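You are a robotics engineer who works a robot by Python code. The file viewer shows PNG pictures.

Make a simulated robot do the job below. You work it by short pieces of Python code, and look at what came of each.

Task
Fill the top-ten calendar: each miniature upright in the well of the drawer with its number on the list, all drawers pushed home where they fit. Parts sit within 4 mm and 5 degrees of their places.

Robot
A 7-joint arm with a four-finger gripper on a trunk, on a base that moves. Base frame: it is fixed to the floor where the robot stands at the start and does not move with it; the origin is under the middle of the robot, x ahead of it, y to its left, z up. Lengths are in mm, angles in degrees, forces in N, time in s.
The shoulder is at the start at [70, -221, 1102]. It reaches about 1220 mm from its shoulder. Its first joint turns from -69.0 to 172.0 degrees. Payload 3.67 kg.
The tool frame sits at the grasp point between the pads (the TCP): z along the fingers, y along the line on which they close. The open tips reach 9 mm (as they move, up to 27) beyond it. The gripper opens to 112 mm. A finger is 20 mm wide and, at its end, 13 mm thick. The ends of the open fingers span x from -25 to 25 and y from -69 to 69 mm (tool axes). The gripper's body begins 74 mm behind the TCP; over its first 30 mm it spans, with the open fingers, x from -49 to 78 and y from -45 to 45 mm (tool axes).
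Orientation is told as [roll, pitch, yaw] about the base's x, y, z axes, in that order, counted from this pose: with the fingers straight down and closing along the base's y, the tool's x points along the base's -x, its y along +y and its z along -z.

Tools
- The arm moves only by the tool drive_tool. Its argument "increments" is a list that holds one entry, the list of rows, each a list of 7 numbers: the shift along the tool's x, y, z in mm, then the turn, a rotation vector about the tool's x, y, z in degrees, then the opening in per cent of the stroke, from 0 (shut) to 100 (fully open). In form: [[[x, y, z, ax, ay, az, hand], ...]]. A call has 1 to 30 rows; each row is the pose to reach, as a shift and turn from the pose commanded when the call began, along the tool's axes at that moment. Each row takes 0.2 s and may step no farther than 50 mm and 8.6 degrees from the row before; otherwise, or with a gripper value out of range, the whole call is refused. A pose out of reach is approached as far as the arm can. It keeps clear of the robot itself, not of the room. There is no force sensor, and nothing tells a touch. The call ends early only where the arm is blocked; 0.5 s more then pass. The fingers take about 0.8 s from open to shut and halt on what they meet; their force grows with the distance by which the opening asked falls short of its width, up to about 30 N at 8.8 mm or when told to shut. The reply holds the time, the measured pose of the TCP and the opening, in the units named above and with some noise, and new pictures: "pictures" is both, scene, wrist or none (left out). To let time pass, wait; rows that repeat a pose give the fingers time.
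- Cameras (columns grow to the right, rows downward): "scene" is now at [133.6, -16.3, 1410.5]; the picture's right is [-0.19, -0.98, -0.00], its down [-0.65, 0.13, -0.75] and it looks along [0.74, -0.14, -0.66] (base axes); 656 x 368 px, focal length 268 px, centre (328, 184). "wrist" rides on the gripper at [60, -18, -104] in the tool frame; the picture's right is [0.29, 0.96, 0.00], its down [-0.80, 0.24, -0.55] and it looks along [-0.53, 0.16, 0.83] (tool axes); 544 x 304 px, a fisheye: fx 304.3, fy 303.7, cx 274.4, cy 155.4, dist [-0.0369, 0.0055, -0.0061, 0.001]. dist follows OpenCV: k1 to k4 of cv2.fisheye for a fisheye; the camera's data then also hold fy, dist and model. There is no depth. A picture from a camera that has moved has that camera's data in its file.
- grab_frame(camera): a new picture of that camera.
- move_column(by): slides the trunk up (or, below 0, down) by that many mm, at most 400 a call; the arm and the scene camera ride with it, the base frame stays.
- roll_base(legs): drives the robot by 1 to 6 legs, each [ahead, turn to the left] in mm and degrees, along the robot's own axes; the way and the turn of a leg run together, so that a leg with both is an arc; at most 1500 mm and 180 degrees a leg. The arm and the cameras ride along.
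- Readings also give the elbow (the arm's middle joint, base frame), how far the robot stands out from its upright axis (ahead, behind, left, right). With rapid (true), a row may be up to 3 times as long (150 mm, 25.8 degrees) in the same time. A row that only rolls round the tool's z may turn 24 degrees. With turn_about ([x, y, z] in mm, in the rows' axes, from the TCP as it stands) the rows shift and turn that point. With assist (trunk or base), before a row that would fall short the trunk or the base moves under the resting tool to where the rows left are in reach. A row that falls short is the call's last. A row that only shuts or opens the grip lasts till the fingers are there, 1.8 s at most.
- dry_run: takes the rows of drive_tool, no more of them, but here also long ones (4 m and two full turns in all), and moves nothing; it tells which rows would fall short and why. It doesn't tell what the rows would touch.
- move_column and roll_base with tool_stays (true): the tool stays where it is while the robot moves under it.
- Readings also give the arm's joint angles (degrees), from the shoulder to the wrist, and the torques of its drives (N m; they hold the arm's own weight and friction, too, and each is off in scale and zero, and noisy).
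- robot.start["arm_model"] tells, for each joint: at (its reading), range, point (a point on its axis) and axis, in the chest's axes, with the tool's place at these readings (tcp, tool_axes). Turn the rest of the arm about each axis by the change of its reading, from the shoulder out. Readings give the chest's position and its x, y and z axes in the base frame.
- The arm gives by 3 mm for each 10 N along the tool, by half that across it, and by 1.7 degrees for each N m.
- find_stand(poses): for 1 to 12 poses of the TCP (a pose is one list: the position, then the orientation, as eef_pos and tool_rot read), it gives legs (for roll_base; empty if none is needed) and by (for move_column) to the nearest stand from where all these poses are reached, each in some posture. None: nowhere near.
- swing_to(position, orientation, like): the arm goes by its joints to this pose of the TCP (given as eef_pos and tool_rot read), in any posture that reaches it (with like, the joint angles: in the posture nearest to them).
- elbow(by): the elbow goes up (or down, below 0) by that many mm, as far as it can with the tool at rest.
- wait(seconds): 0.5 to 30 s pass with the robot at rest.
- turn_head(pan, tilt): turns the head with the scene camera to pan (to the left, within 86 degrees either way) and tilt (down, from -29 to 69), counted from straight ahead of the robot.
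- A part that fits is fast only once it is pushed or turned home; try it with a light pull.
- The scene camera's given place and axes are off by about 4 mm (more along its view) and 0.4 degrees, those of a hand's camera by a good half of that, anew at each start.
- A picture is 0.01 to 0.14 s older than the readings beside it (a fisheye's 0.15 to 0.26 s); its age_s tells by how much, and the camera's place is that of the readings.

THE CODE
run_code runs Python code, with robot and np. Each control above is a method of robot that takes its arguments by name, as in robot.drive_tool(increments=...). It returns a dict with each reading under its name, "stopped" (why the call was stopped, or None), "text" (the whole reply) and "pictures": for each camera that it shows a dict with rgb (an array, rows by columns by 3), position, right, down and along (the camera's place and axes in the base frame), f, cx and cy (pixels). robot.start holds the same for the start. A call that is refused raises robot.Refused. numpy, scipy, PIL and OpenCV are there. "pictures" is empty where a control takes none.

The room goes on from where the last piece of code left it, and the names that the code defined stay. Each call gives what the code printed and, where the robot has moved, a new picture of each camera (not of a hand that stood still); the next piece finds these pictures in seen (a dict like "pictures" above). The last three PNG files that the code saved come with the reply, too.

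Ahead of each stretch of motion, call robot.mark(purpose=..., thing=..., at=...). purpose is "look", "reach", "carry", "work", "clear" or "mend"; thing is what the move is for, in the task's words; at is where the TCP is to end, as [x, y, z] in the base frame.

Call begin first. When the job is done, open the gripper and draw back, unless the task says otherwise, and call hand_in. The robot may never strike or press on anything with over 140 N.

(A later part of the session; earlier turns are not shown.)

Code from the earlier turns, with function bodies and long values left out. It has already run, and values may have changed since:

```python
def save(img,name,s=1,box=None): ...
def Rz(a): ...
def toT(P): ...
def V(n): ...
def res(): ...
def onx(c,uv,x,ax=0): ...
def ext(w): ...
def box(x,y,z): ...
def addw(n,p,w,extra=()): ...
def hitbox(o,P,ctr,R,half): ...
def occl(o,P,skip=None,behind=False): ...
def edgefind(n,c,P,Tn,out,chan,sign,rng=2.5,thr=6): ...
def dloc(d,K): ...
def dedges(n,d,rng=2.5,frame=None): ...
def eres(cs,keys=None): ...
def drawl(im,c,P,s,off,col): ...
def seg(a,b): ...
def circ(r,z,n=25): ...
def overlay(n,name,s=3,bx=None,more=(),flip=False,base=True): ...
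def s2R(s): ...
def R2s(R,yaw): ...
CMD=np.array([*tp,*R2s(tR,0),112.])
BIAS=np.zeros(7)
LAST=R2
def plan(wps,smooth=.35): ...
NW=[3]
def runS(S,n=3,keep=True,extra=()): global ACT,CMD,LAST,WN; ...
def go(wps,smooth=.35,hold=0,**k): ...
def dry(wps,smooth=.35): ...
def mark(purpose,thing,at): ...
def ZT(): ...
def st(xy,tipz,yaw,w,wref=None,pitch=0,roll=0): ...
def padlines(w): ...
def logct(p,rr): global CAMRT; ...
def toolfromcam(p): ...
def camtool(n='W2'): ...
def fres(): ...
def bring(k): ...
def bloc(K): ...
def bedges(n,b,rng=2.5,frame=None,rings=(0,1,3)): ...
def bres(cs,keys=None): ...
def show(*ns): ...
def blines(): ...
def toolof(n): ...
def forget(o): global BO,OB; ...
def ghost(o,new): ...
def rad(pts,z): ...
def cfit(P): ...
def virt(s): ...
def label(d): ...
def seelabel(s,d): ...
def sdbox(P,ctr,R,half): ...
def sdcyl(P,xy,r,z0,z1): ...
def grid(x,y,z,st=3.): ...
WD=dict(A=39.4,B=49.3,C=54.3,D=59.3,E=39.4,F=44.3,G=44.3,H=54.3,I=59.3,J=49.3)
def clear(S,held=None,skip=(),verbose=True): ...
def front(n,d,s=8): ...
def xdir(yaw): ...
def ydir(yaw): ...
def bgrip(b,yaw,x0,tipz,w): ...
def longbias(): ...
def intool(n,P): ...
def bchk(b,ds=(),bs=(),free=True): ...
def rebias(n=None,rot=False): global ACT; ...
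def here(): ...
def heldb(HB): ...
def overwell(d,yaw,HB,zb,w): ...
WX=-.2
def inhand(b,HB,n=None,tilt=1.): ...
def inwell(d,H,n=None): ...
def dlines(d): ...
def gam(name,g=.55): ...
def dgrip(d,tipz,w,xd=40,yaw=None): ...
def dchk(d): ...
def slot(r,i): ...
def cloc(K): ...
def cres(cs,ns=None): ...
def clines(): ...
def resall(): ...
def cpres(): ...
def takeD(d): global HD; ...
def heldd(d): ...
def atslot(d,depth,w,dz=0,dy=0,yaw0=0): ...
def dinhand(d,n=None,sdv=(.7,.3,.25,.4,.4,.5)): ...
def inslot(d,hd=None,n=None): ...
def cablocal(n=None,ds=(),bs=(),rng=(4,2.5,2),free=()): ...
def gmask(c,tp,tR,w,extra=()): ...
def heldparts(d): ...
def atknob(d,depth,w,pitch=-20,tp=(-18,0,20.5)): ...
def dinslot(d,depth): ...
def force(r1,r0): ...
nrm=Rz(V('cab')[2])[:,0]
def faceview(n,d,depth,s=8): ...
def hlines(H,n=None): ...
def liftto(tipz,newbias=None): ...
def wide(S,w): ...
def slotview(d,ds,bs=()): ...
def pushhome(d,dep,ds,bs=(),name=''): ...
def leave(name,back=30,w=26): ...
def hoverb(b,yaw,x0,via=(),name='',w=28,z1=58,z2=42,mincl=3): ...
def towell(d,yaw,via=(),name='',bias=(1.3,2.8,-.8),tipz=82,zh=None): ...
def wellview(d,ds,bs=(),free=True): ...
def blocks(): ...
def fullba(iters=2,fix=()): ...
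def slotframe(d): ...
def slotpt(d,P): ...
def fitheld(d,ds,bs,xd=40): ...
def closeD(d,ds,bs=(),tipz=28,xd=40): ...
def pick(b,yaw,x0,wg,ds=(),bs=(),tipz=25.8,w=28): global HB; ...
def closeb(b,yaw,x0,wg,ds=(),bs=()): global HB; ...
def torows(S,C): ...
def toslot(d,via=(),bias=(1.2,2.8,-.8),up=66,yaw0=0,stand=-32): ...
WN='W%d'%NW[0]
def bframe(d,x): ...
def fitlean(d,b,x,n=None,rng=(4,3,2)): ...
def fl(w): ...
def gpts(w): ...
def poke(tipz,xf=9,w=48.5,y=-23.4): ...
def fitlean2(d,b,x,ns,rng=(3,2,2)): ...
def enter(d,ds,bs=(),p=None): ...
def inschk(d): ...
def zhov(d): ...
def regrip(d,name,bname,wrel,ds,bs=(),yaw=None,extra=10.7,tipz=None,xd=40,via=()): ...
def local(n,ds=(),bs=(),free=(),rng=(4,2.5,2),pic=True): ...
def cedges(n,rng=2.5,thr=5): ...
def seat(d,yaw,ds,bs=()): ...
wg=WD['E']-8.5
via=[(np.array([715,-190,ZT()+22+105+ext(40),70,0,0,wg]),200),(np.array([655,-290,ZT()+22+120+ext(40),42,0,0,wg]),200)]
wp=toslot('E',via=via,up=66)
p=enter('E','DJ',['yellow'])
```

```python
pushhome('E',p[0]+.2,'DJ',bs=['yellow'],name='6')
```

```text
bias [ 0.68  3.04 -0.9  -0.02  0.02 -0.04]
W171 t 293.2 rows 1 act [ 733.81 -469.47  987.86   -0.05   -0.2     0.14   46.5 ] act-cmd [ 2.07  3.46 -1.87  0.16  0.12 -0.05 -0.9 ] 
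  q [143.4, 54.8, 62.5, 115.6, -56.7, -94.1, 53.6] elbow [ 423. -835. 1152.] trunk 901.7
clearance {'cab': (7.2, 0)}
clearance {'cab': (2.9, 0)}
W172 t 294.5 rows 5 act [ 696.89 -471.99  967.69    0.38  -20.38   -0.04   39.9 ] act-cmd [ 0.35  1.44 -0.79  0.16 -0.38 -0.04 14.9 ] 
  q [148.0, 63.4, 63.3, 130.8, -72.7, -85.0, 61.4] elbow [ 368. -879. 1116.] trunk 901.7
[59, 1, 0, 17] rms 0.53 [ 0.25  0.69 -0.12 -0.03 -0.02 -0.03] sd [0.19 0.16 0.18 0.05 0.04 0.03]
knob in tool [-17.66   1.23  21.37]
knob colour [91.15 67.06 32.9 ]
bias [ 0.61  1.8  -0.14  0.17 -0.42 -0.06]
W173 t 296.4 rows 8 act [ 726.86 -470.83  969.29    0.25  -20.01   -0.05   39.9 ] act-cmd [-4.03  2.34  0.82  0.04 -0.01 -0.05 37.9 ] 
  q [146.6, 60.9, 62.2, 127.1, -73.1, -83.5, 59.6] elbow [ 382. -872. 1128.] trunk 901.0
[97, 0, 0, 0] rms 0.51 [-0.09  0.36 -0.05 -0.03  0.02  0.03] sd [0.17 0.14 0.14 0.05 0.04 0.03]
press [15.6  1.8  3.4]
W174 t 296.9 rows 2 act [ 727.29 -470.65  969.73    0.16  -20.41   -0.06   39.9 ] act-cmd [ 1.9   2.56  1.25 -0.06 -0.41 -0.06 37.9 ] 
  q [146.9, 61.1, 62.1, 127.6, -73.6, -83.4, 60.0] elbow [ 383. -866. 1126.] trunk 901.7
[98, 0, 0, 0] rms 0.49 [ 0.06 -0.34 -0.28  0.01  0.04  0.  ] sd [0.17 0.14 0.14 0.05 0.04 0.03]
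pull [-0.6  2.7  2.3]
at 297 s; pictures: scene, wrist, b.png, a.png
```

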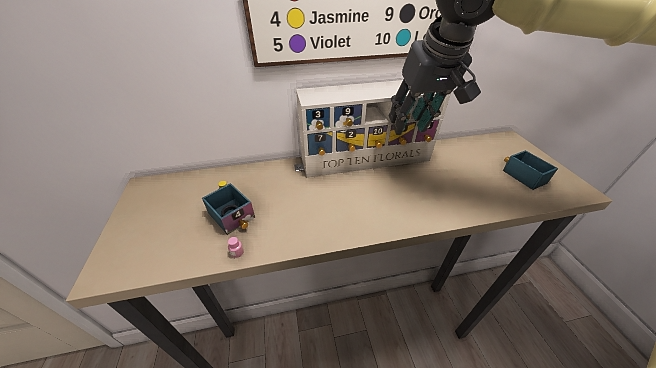

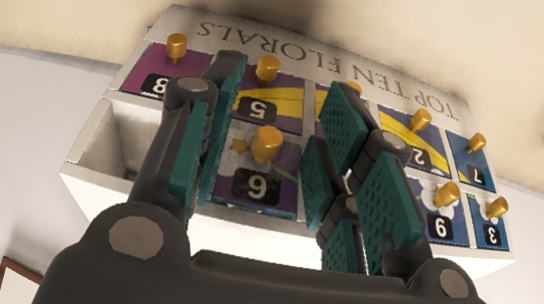

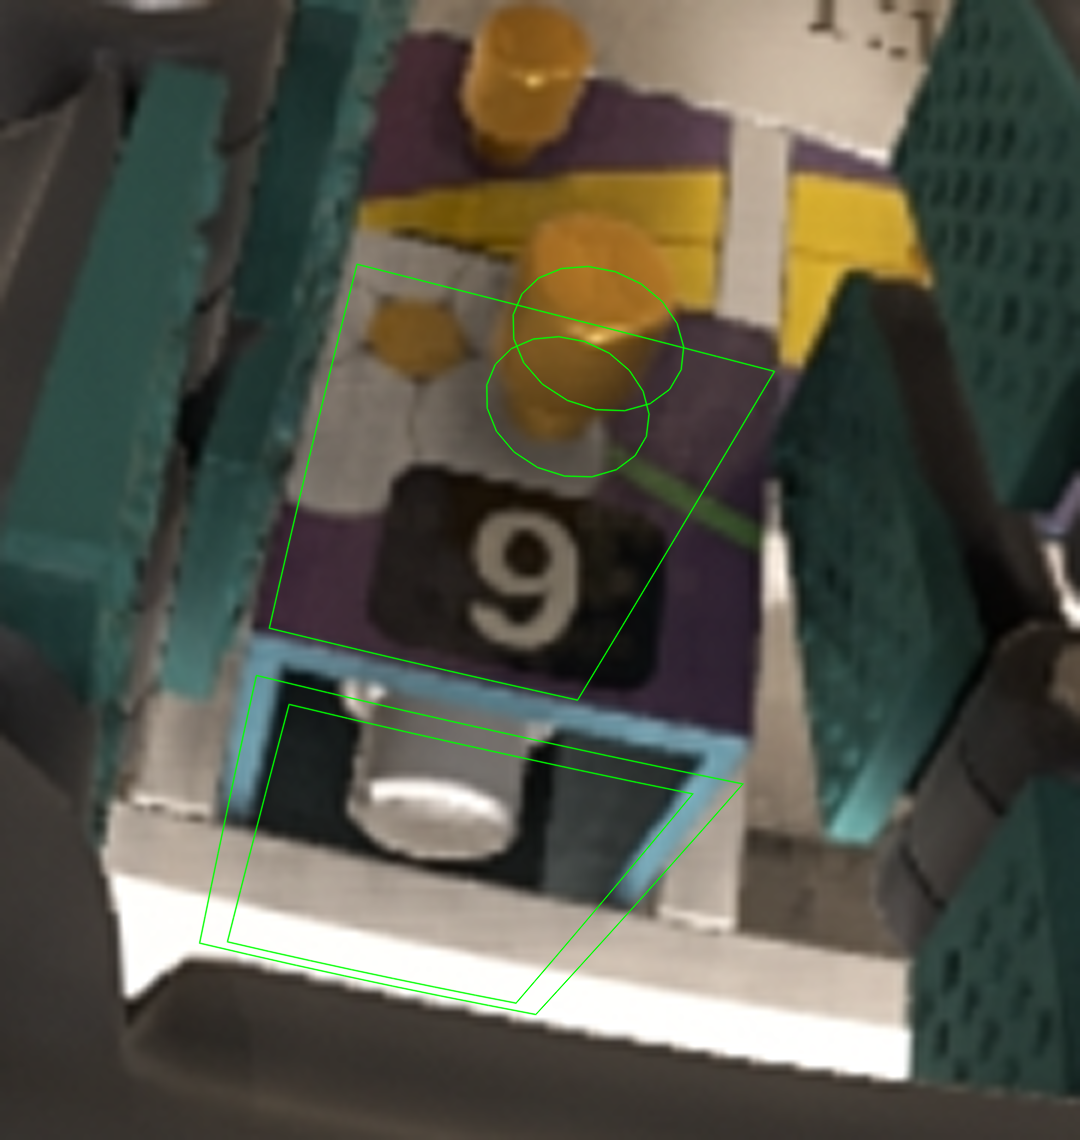

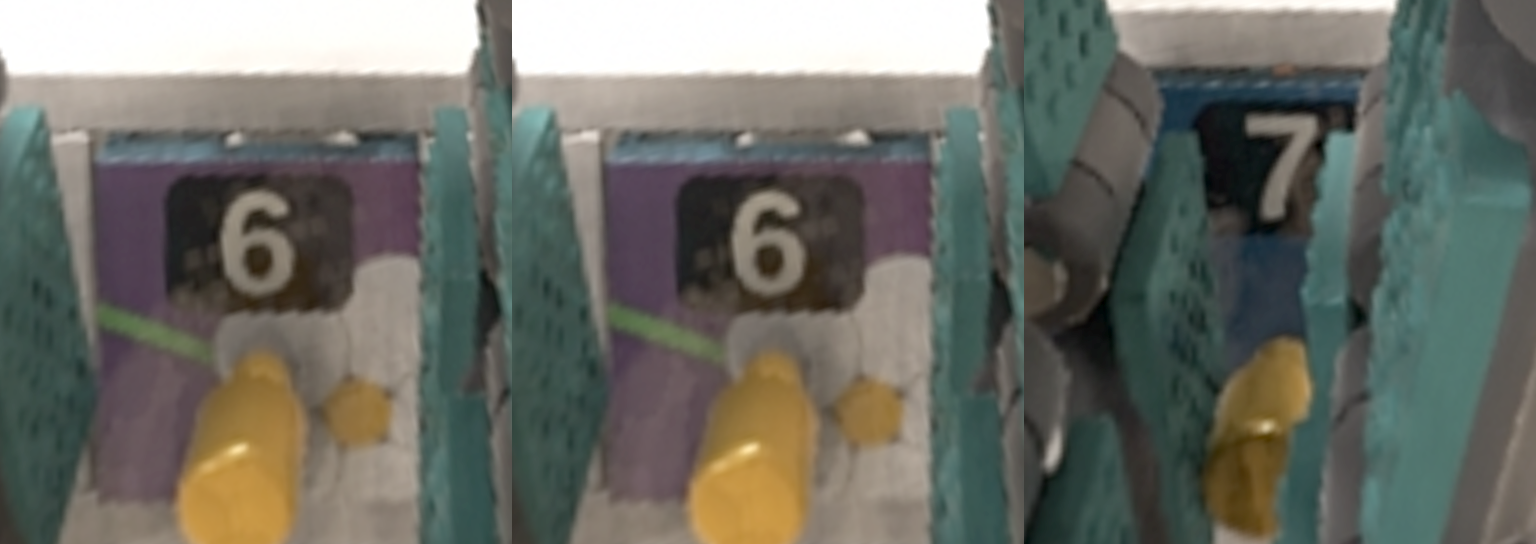

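```python
rebias(rot=True); BIAS[:4]=[1.0,2.6,-.6,.1]; a=here(); a[6]=47; k=atknob('E',70,47); k2=k.copy(); k2[6]=2
mark('mend','drawer 6: take the knob and press it the last 2 mm home',atknob('E',75,14))
runS(np.vstack([a-BIAS,k-BIAS,k-BIAS,k2-BIAS])); cablocal(); print(intool(WN,slotpt('E',[71.8-86.5,0,15])))
save(np.hstack([faceview(WN,'E',74),faceview('W156','G',74)]),'a.png')
```

```text
bias [ 1.44  2.58  1.11 -0.03 -0.39 -0.04]
W175 t 298.9 rows 4 act [ 721.36 -470.22  966.59    0.07  -19.9     0.23   13.1 ] act-cmd [ 2.29  2.64 -1.59 -0.15  0.1   0.23 11.1 ] 
  q [147.2, 61.4, 61.9, 128.1, -72.9, -83.5, 60.3] elbow [ 378. -870. 1123.] trunk 901.7
[79] rms 0.26 [-0.09 -0.54 -0.78  0.01  0.01  0.01] sd [0.2  0.15 0.14 0.05 0.04 0.03]
[-19.7    0.3   20.05]
at 299 s; pictures: scene, wrist, a.png
```

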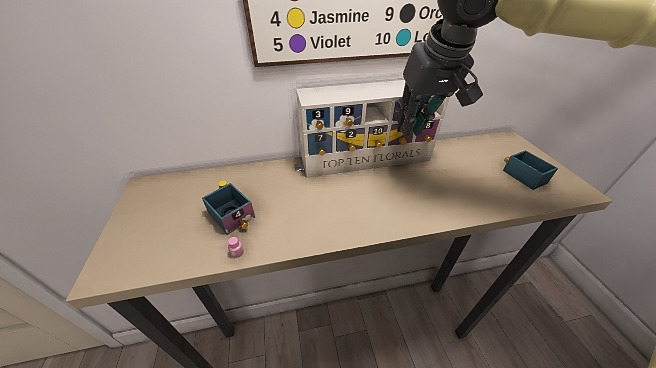

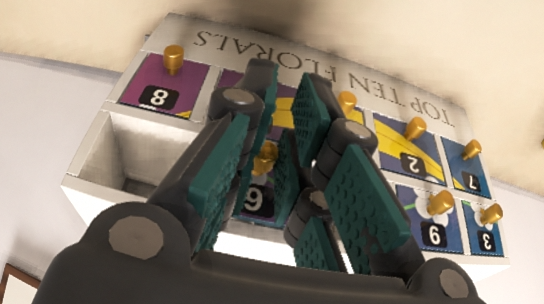

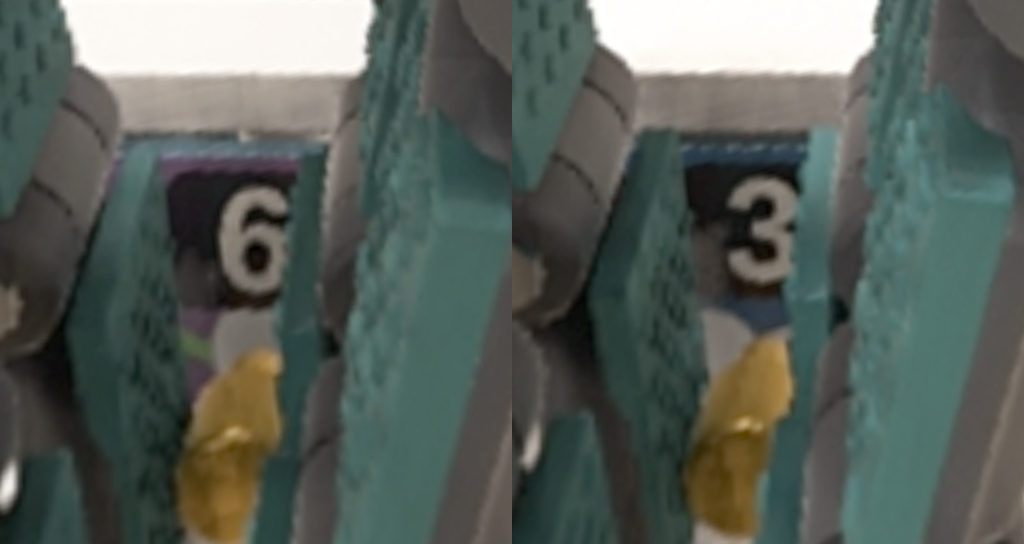

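```python
def presshome(d,travel,ds='',bs=()):
    rebias(); r0=LAST; b=here(); b[:3]+=nrm*travel
    go([(b,25)],smooth=.2); F=force(LAST,r0); cablocal(ds=ds,bs=bs); print('press',F); n1=WN
    if F[0]<8: raise RuntimeError('no stop felt')
    s=CMD.copy(); s[:3]-=min(5.8,F[0]*.36+1.2)*nrm
    runS(np.array([s,s])); cablocal(ds=ds,bs=bs); print('pull',force(LAST,r0))
    save(np.hstack([faceview(n,d,74) for n in (n1,WN)]+[faceview('W156','G',74)]),'a.png')
presshome('E',9.8)
```

```text
bias [ 1.39  2.32 -1.56 -0.14  0.12  0.24]
W176 t 299.8 rows 3 act [ 725.63 -471.25  967.58    0.19  -19.49    0.04   13.1 ] act-cmd [-3.24  1.54 -0.6  -0.03  0.51  0.04 11.1 ] 
  q [145.8, 61.0, 62.7, 127.4, -73.2, -83.7, 60.0] elbow [ 384. -869. 1126.] trunk 902.5
[88] rms 0.35 [ 1.16 -0.35 -0.07 -0.01  0.09  0.09] sd [0.19 0.14 0.14 0.05 0.04 0.03]
press [11.2 -0.2  3.6]
W177 t 300.3 rows 2 act [ 724.47 -470.37  967.23    0.23  -19.88    0.09   13.1 ] act-cmd [ 0.83  2.46 -0.95  0.01  0.12  0.09 11.1 ] 
  q [146.1, 61.3, 62.7, 127.6, -73.4, -83.6, 60.0] elbow [ 386. -871. 1127.] trunk 901.9
[88] rms 0.44 [ 0.24  0.76  1.18 -0.02 -0.    0.06] sd [0.19 0.14 0.14 0.05 0.04 0.03]
pull [ 1.3 -0.1  2.2]
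at 300 s; pictures: scene, wrist, a.png
```

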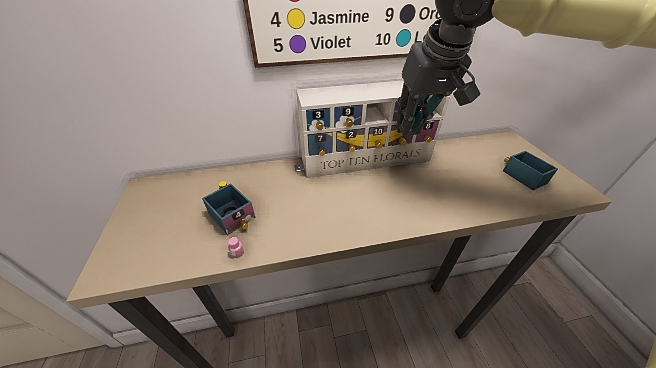

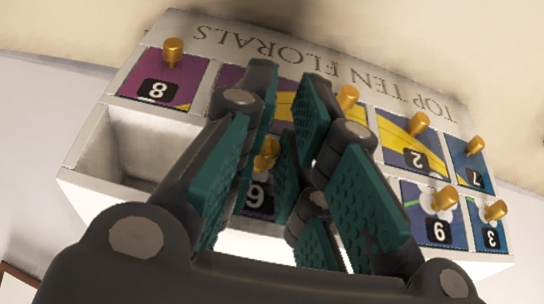

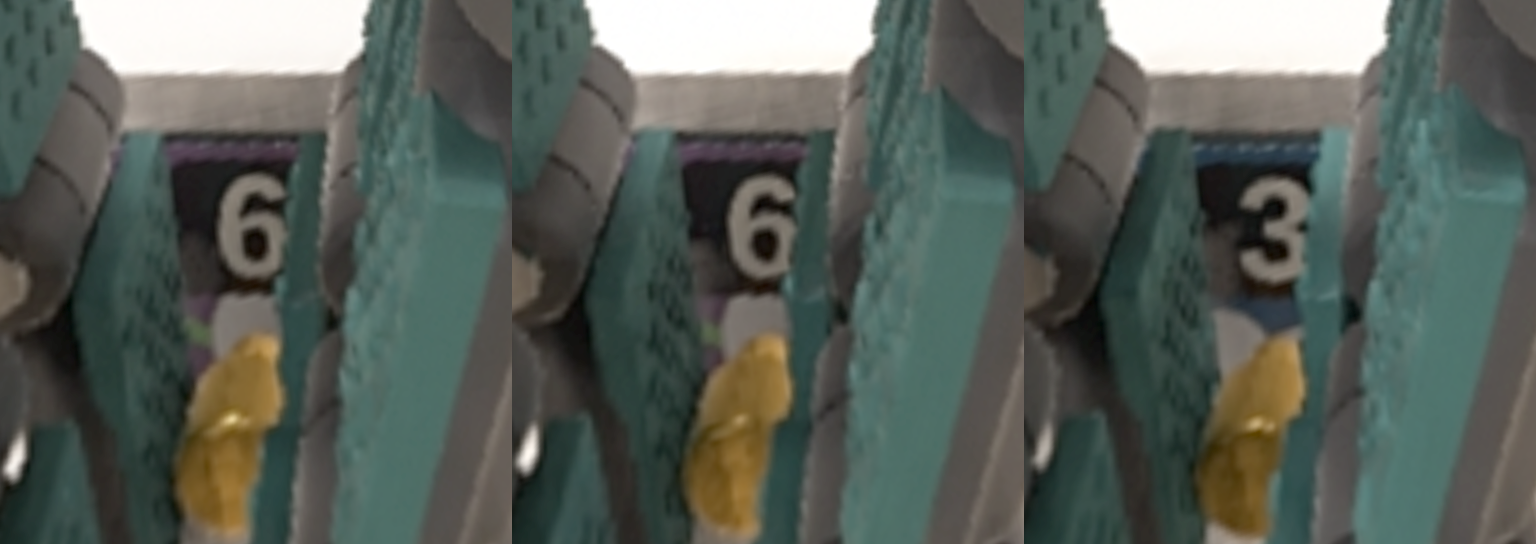

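```python
r1=LAST; s=CMD.copy(); s[:3]-=1.3*nrm; runS(np.array([s])); cablocal(); print('change',force(LAST,r1))
save(np.hstack([faceview(n,'E',74) for n in ('W177',WN)]),'a.png')
```

```text
W178 t 300.8 rows 1 act [ 724.7  -470.56  965.96    0.2   -20.02    0.14   13.1 ] act-cmd [ 2.36  2.28 -2.22 -0.02 -0.02  0.14 11.1 ] 
  q [146.1, 61.4, 62.7, 127.8, -73.5, -83.6, 60.1] elbow [ 383. -869. 1119.] trunk 901.9
[89] rms 0.29 [ 0.16  0.98 -0.04 -0.04  0.02  0.01] sd [0.19 0.14 0.14 0.05 0.04 0.03]
change [-1.4  0.  -1.6]
at 301 s; pictures: scene, wrist, a.png
```

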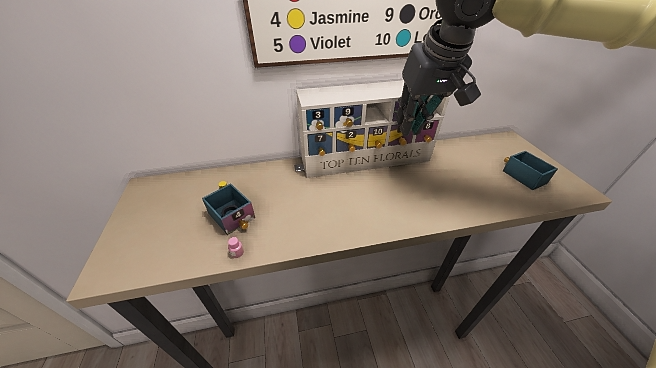

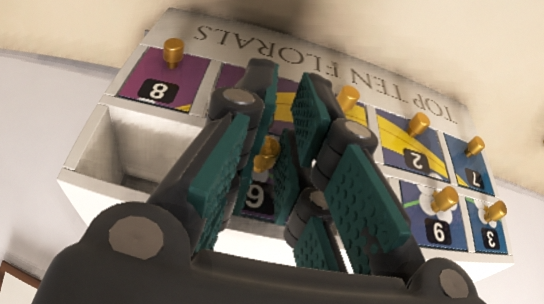

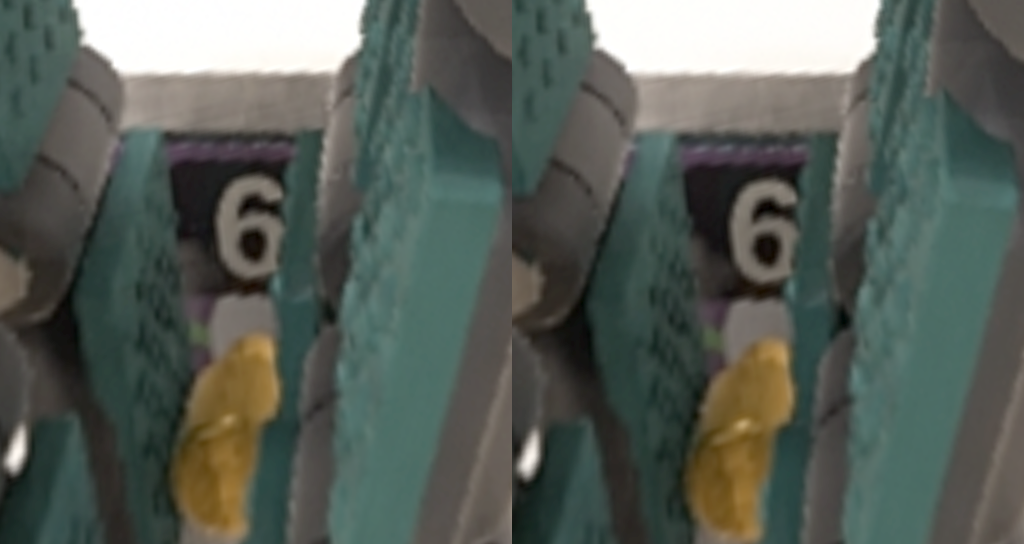

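```python
print(V('byellow'),V('dD'))
for yaw in (45,50,53,56,60):
    print(yaw,[clear(bgrip('yellow',yaw,0,25.8,w)-BIAS,verbose=False,skip=['yellow']).get('D') for w in (28,11.5)])
print(clear(overwell('D',33,np.array([.3,0,51.3]),3.3,17.5)-BIAS,verbose=False,skip=['yellow']), clear(dgrip('D',22,WD['D']+10.7,40,33)-BIAS,verbose=False))
c=seen['scene']; 
for u in ((575,250),(656,312)):
    d=np.array(c['along'])+np.array(c['right'])*(u[0]-c['cx'])/c['f']+np.array(c['down'])*(u[1]-c['cy'])/c['f']; P=np.array(c['position']); print(toT(P-d*P[2]/d[2]))
```

```text
[737.21 -89.8 ] [ 676.02 -104.27  212.95]
45 [(-1.2, 0), (-1.5, 0)]
50 [(-1.1, 0), (-1.0, 0)]
53 [(-1.5, 0), (-1.5, 0)]
56 [(-1.3, 0), (-1.5, 0)]
60 [(-1.5, 0), (-1.0, 0)]
{'D': (2.4, 0)} {'D': (5.1, 0), 'pink': (7.7, 0), 'table': (23.7, 0)}
[  837.35 -1691.52     0.  ]
[  490.81 -1753.12     0.  ]
at 301 s; pictures: none, as the robot has not moved
```

```python
import inspect
print(V('dD'),V('sD'),V('byellow'),V('bpink'),V('dJ'),V('sJ'),WX)
R=Rz(V('dD')[2]); print('yellow in D frame',(np.r_[V('byellow'),0]-np.r_[V('dD')[:2],0])@R,'pink',(np.r_[V('bpink'),0]-np.r_[V('dD')[:2],0])@R)
for yaw in range(-60,125,5):
    out=[]
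    for w in (26,15):
        for tz in (24,):
            c=clear(bgrip('yellow',yaw,0,tz,w)-BIAS,verbose=False,skip=('yellow',))
            out.append({k:v[0] for k,v in c.items()})
    print(yaw,out)
```

```text
[ 676.02 -104.27  212.95] [59.8  42.13] [737.21 -89.8 ] [ 586.71 -118.94] [ 660.4  -747.56   13.98] [49.64 42.34] -0.2
yellow in D frame [-59.21  21.14   0.  ] pink [ 82.92 -36.27   0.  ]
-60 [{'D': -0.5, 'table': 23.5}, {'D': -1.4, 'table': 24.0}]
-55 [{'D': -0.3, 'table': 23.5}, {'D': -1.5, 'table': 24.0}]
-50 [{'D': -0.4, 'table': 23.5}, {'D': -1.5, 'table': 24.0}]
-45 [{'D': 1.3, 'table': 23.5}, {'D': -1.5, 'table': 24.0}]
-40 [{'D': 1.2, 'table': 23.5}, {'D': -1.5, 'table': 24.0}]
-35 [{'D': -0.2, 'table': 23.5}, {'D': -1.5, 'table': 24.0}]
-30 [{'D': -1.4, 'table': 23.5}, {'D': -1.5, 'table': 24.0}]
-25 [{'D': -1.3, 'table': 23.5}, {'D': -1.4, 'table': 24.0}]
-20 [{'D': -1.3, 'table': 23.5}, {'D': -1.4, 'table': 24.0}]
-15 [{'D': -1.3, 'table': 23.5}, {'D': -1.5, 'table': 24.0}]
-10 [{'D': -1.4, 'table': 23.5}, {'D': -1.6, 'table': 24.0}]
-5 [{'D': -1.4, 'table': 23.5}, {'D': -1.3, 'table': 24.0}]
0 [{'D': -1.3, 'table': 23.5}, {'D': -1.3, 'table': 24.0}]
5 [{'D': -1.4, 'table': 23.5}, {'D': -1.2, 'table': 24.0}]
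10 [{'D': -1.3, 'table': 23.5}, {'D': -1.5, 'table': 24.0}]
15 [{'D': -0.9, 'table': 23.5}, {'D': -1.5, 'table': 24.0}]
20 [{'D': -1.1, 'table': 23.5}, {'D': -1.4, 'table': 24.0}]
25 [{'D': -0.8, 'table': 23.5}, {'D': -1.5, 'table': 24.0}]
30 [{'D': -1.4, 'table': 23.5}, {'D': -1.5, 'table': 24.0}]
35 [{'D': -1.3, 'table': 23.5}, {'D': -1.2, 'table': 24.0}]
40 [{'D': -1.3, 'table': 23.5}, {'D': -1.1, 'table': 24.0}]
45 [{'D': -1.1, 'table': 23.5}, {'D': -1.4, 'table': 24.0}]
50 [{'D': -0.8, 'table': 23.5}, {'D': -1.5, 'table': 24.0}]
55 [{'D': -1.5, 'table': 23.5}, {'D': -1.5, 'table': 24.0}]
60 [{'D': -1.5, 'table': 23.5}, {'D': -1.4, 'table': 24.0}]
65 [{'D': -1.4, 'table': 23.5}, {'D': -1.5, 'table': 24.0}]
70 [{'D': -1.5, 'table': 23.5}, {'D': -1.4, 'table': 24.0}]
75 [{'D': -1.5, 'table': 23.5}, {'D': -1.5, 'table': 24.0}]
80 [{'D': -1.4, 'table': 23.5}, {'D': -1.4, 'table': 24.0}]
85 [{'D': -1.5, 'table': 23.5}, {'D': -1.4, 'table': 24.0}]
90 [{'D': -0.9, 'table': 23.5}, {'D': -1.5, 'table': 24.0}]
95 [{'D': -1.3, 'table': 23.5}, {'D': -1.5, 'table': 24.0}]
100 [{'D': -1.4, 'table': 23.5}, {'D': -1.5, 'table': 24.0}]
105 [{'D': -1.5, 'table': 23.5}, {'D': -1.5, 'table': 24.0}]
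110 [{'D': -1.5, 'table': 23.5}, {'D': -1.5, 'table': 24.0}]
115 [{'D': -1.5, 'table': 23.5}, {'D': -1.5, 'table': 24.0}]
120 [{'D': -0.5, 'table': 23.5}, {'D': -1.4, 'table': 24.0}]
at 301 s; pictures: none, as the robot has not moved
```

```python
b0=here(); b0[6]=26; b0[:3]-=30*nrm; b0[2]+=8
via=[(b0,100),(np.array([690,-330,975,12,-10,0,28.]),200)]
wp=via+[(bgrip('yellow',33,6.5,60,28),200),(bgrip('yellow',33,6.5,45,28),60)]
c=clear(plan(wp)); dry(wp); clear(bgrip('yellow',33,6.5,26,28)-BIAS)
```

```text
clearance {'cab': (10.1, 0), 'knobE': (-4.1, 0), 'knobC': (14.5, 5), 'knobG': (4.0, 7), 'D': (4.3, 14), 'yellow': (14.0, 14)}
15 rows
every row is in reach
clearance {'D': (3.7, 0), 'yellow': (5.5, 0)}
at 301 s; pictures: scene, wrist
```

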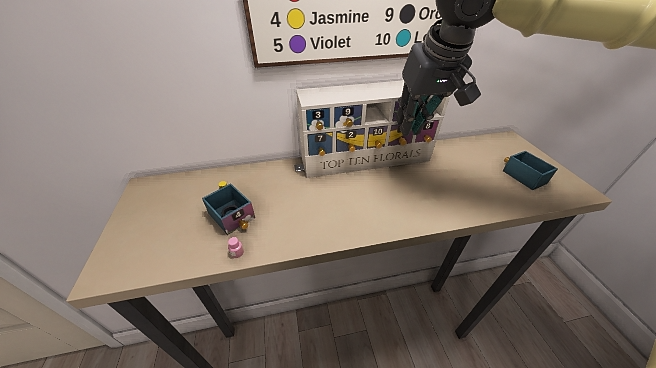

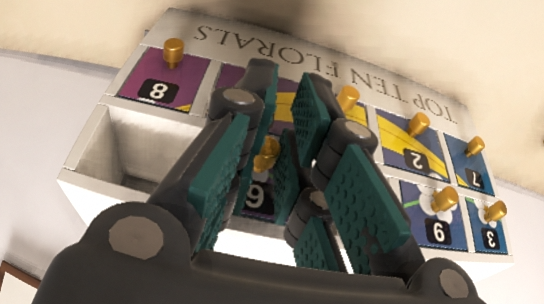

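```python
b=leave('6')
via=[(b,100),(np.array([676,-320,968,10,-10,0,28.]),200)]
wp=via+[(bgrip('yellow',33,6.5,64,28),200),(bgrip('yellow',33,6.5,46,28),60)]
c=clear(plan(wp))
assert min(v[0] for k,v in c.items() if k!='knobE')>3
mark('reach','yellow Jasmine (4)',bgrip('yellow',33,0,26,28)); go(wp)
bchk('yellow',ds='D',bs=['pink']); overlay(WN,'b.png',3)
```

```text
bias [ 2.87  2.72 -1.37 -0.03 -0.05  0.17]
W179 t 301.8 rows 1 act [ 722.88 -470.44  965.74    0.13  -19.93    0.2    26.1 ] act-cmd [ 0.54  2.4  -2.44 -0.09  0.07  0.2   0.1 ] 
  q [146.2, 61.5, 62.6, 127.9, -73.5, -83.6, 60.2] elbow [ 383. -869. 1119.] trunk 901.9
clearance {'cab': (10.0, 0), 'knobE': (4.6, 0), 'knobG': (15.2, 7), 'D': (5.0, 14), 'yellow': (14.9, 14)}
W180 t 305.1 rows 15 act [739.8  -87.73 892.22  32.96  -0.21   0.    27.2 ] act-cmd [-1.66  1.25 -1.08  0.06 -0.21  0.   -0.8 ] 
  q [127.9, 16.4, 73.3, 107.5, -56.1, -76.4, 47.4] elbow [ 630. -547. 1205.] trunk 901.5
[[53, 22, 0]] rms 0.44 {'pW180': array([ 0.47,  1.54, -0.76, -0.03,  0.02,  0.03]), 'byellow': array([737.22, -89.82])}
yellow moved [ 0.01 -0.02] cap top in tool [ 4.19 -1.13 40.92] tips z 47.80814582132439
at 305 s; pictures: scene, wrist, b.png
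```

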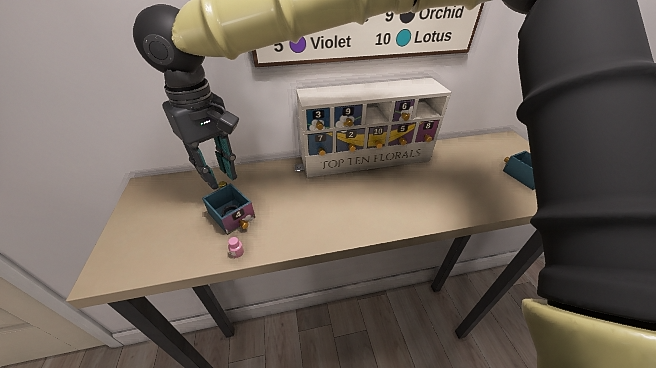

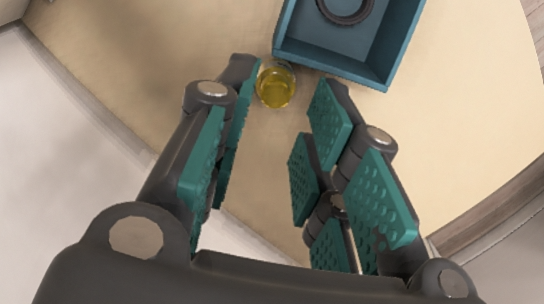

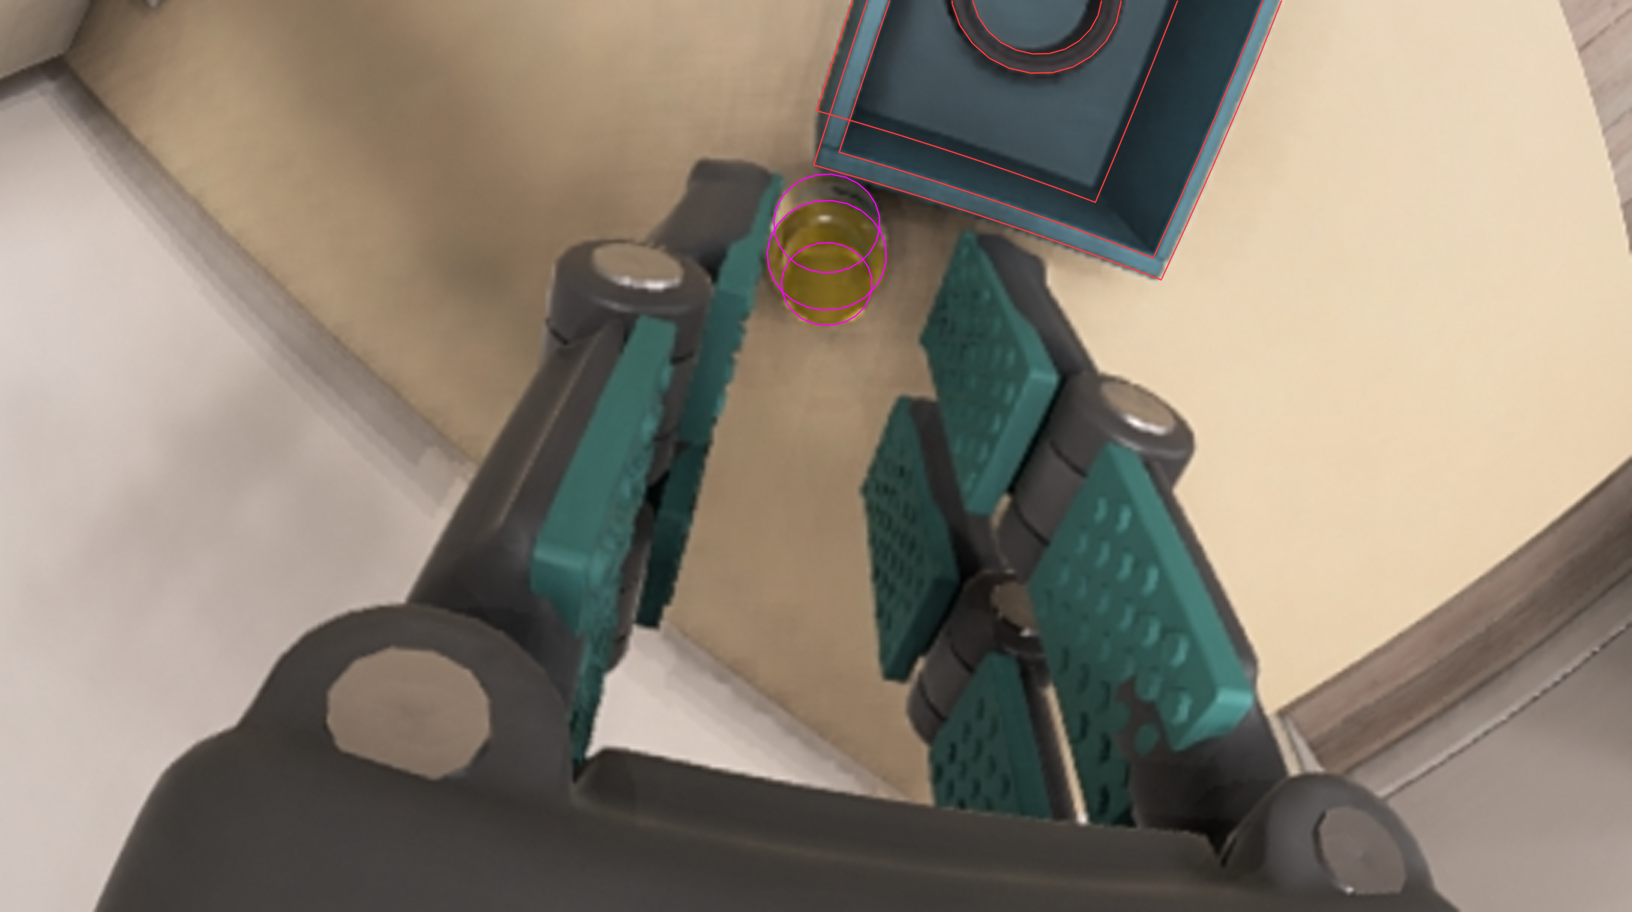

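```python
rebias(); r0=LAST
wp=[(bgrip('yellow',33,6.3,36,28),35),(bgrip('yellow',33,4.5,28,28),30),(bgrip('yellow',33,-.9,25.8,28),18)]
clear(plan(wp[:1],.2))
go(wp,smooth=.2); print('force',force(LAST,r0))
ghost('D','Dn'+str(NW[0]))
overlay(WN,'a.png',3)
local(WN,ds='D',bs=['yellow'],free=['dD'],rng=(9,5,3,2),pic=False)
print(intool(WN,[*V('byellow'),ZT()+V('bh')[0]]))
overlay(WN,'b.png',3)
```

```text
bias [-1.46  2.27  0.44  0.04 -0.23  0.04]
clearance {'D': (2.2, 0), 'yellow': (7.2, 2)}
W181 t 306.6 rows 6 act [737.22 -89.25 870.39  32.85  -0.18   0.01  27.2 ] act-cmd [-0.7   3.34 -0.9  -0.05 -0.18  0.01 -0.8 ] 
  q [126.9, 16.5, 72.5, 109.1, -57.8, -74.7, 48.5] elbow [ 636. -549. 1201.] trunk 901.9
force [ 0.1 -0.  -0.7]
[[48, 21]] rms 1.15 {'dD': array([ 672.87, -104.97,  212.51])}
[ 0.37 -0.48 17.59]
at 307 s; pictures: scene, wrist, a.png, b.png
```

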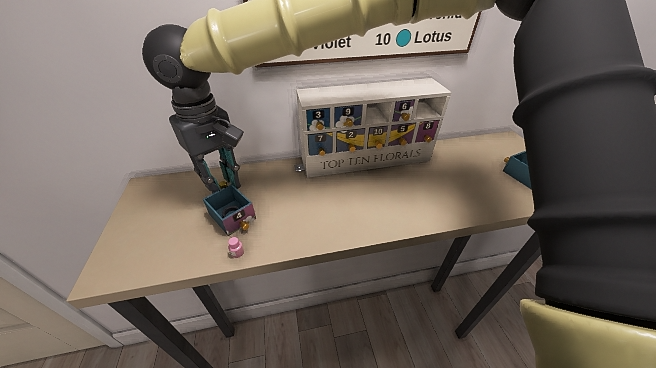

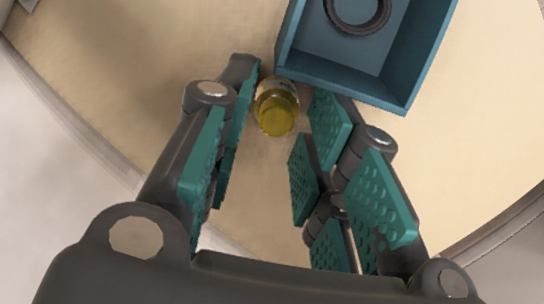

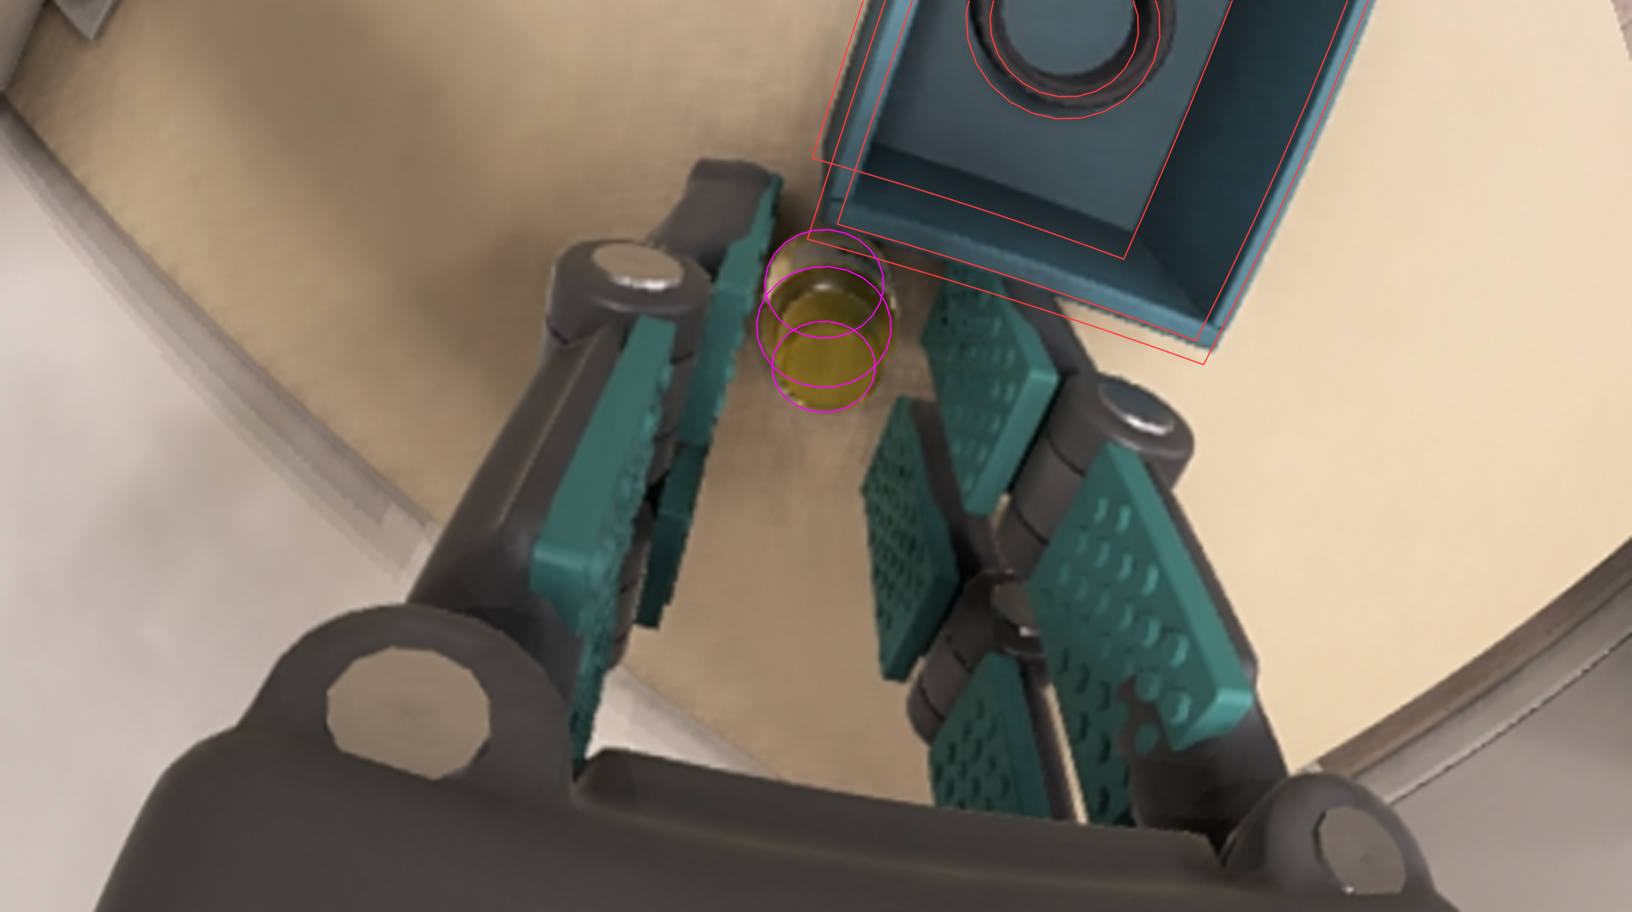

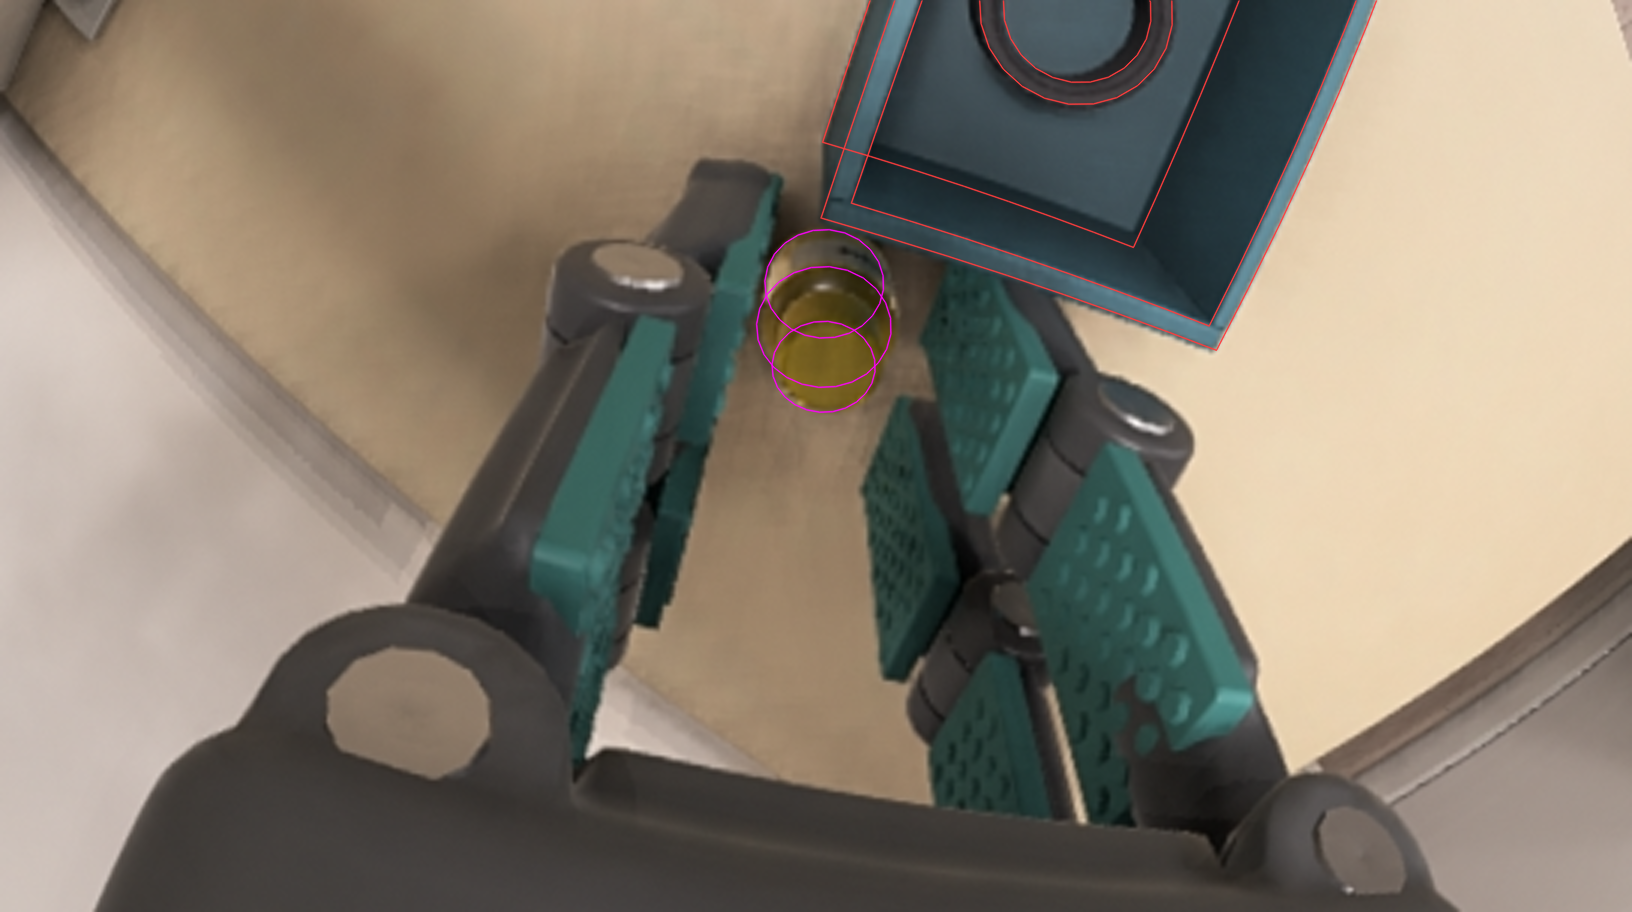

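```python
local(WN,ds='D',bs=['yellow'],free=['dD'],rng=(4,2.5,2))
p=intool(WN,[*V('byellow'),ZT()+V('bh')[0]]); print(p); dchk('D')
assert abs(p[0])<2 and abs(p[1])<2 and 16.5<p[2]<22
closeb('yellow',33,0,3)
ghost('D','Dm'+str(NW[0])); overlay(WN,'b.png',3)
```

```text
[[49, 28]] rms 0.9 {'pW181': array([-0.71,  0.2 ,  0.34, -0.01, -0.03, -0.01]), 'dD': array([ 673.71, -105.28,  212.59])}
[ 0.96  0.17 17.43]
TCP in drawer [-62.73  21.34  25.57] yaw [ 0.24 -0.2  -0.02]
bias [ 0.14  3.12 -1.06 -0.07 -0.2  -0.02]
W182 t 307.6 rows 2 act [736.03 -89.15 869.63  32.86  -0.23  -0.04  11.6 ] act-cmd [-1.89  3.44 -1.67 -0.04 -0.23 -0.04  8.6 ] 
  q [126.9, 16.5, 72.4, 109.2, -57.7, -74.6, 48.6] elbow [ 636. -549. 1201.] trunk 901.9
HB [ 0.3   0.2  50.41]
at 308 s; pictures: scene, wrist, a.png, b.png
```

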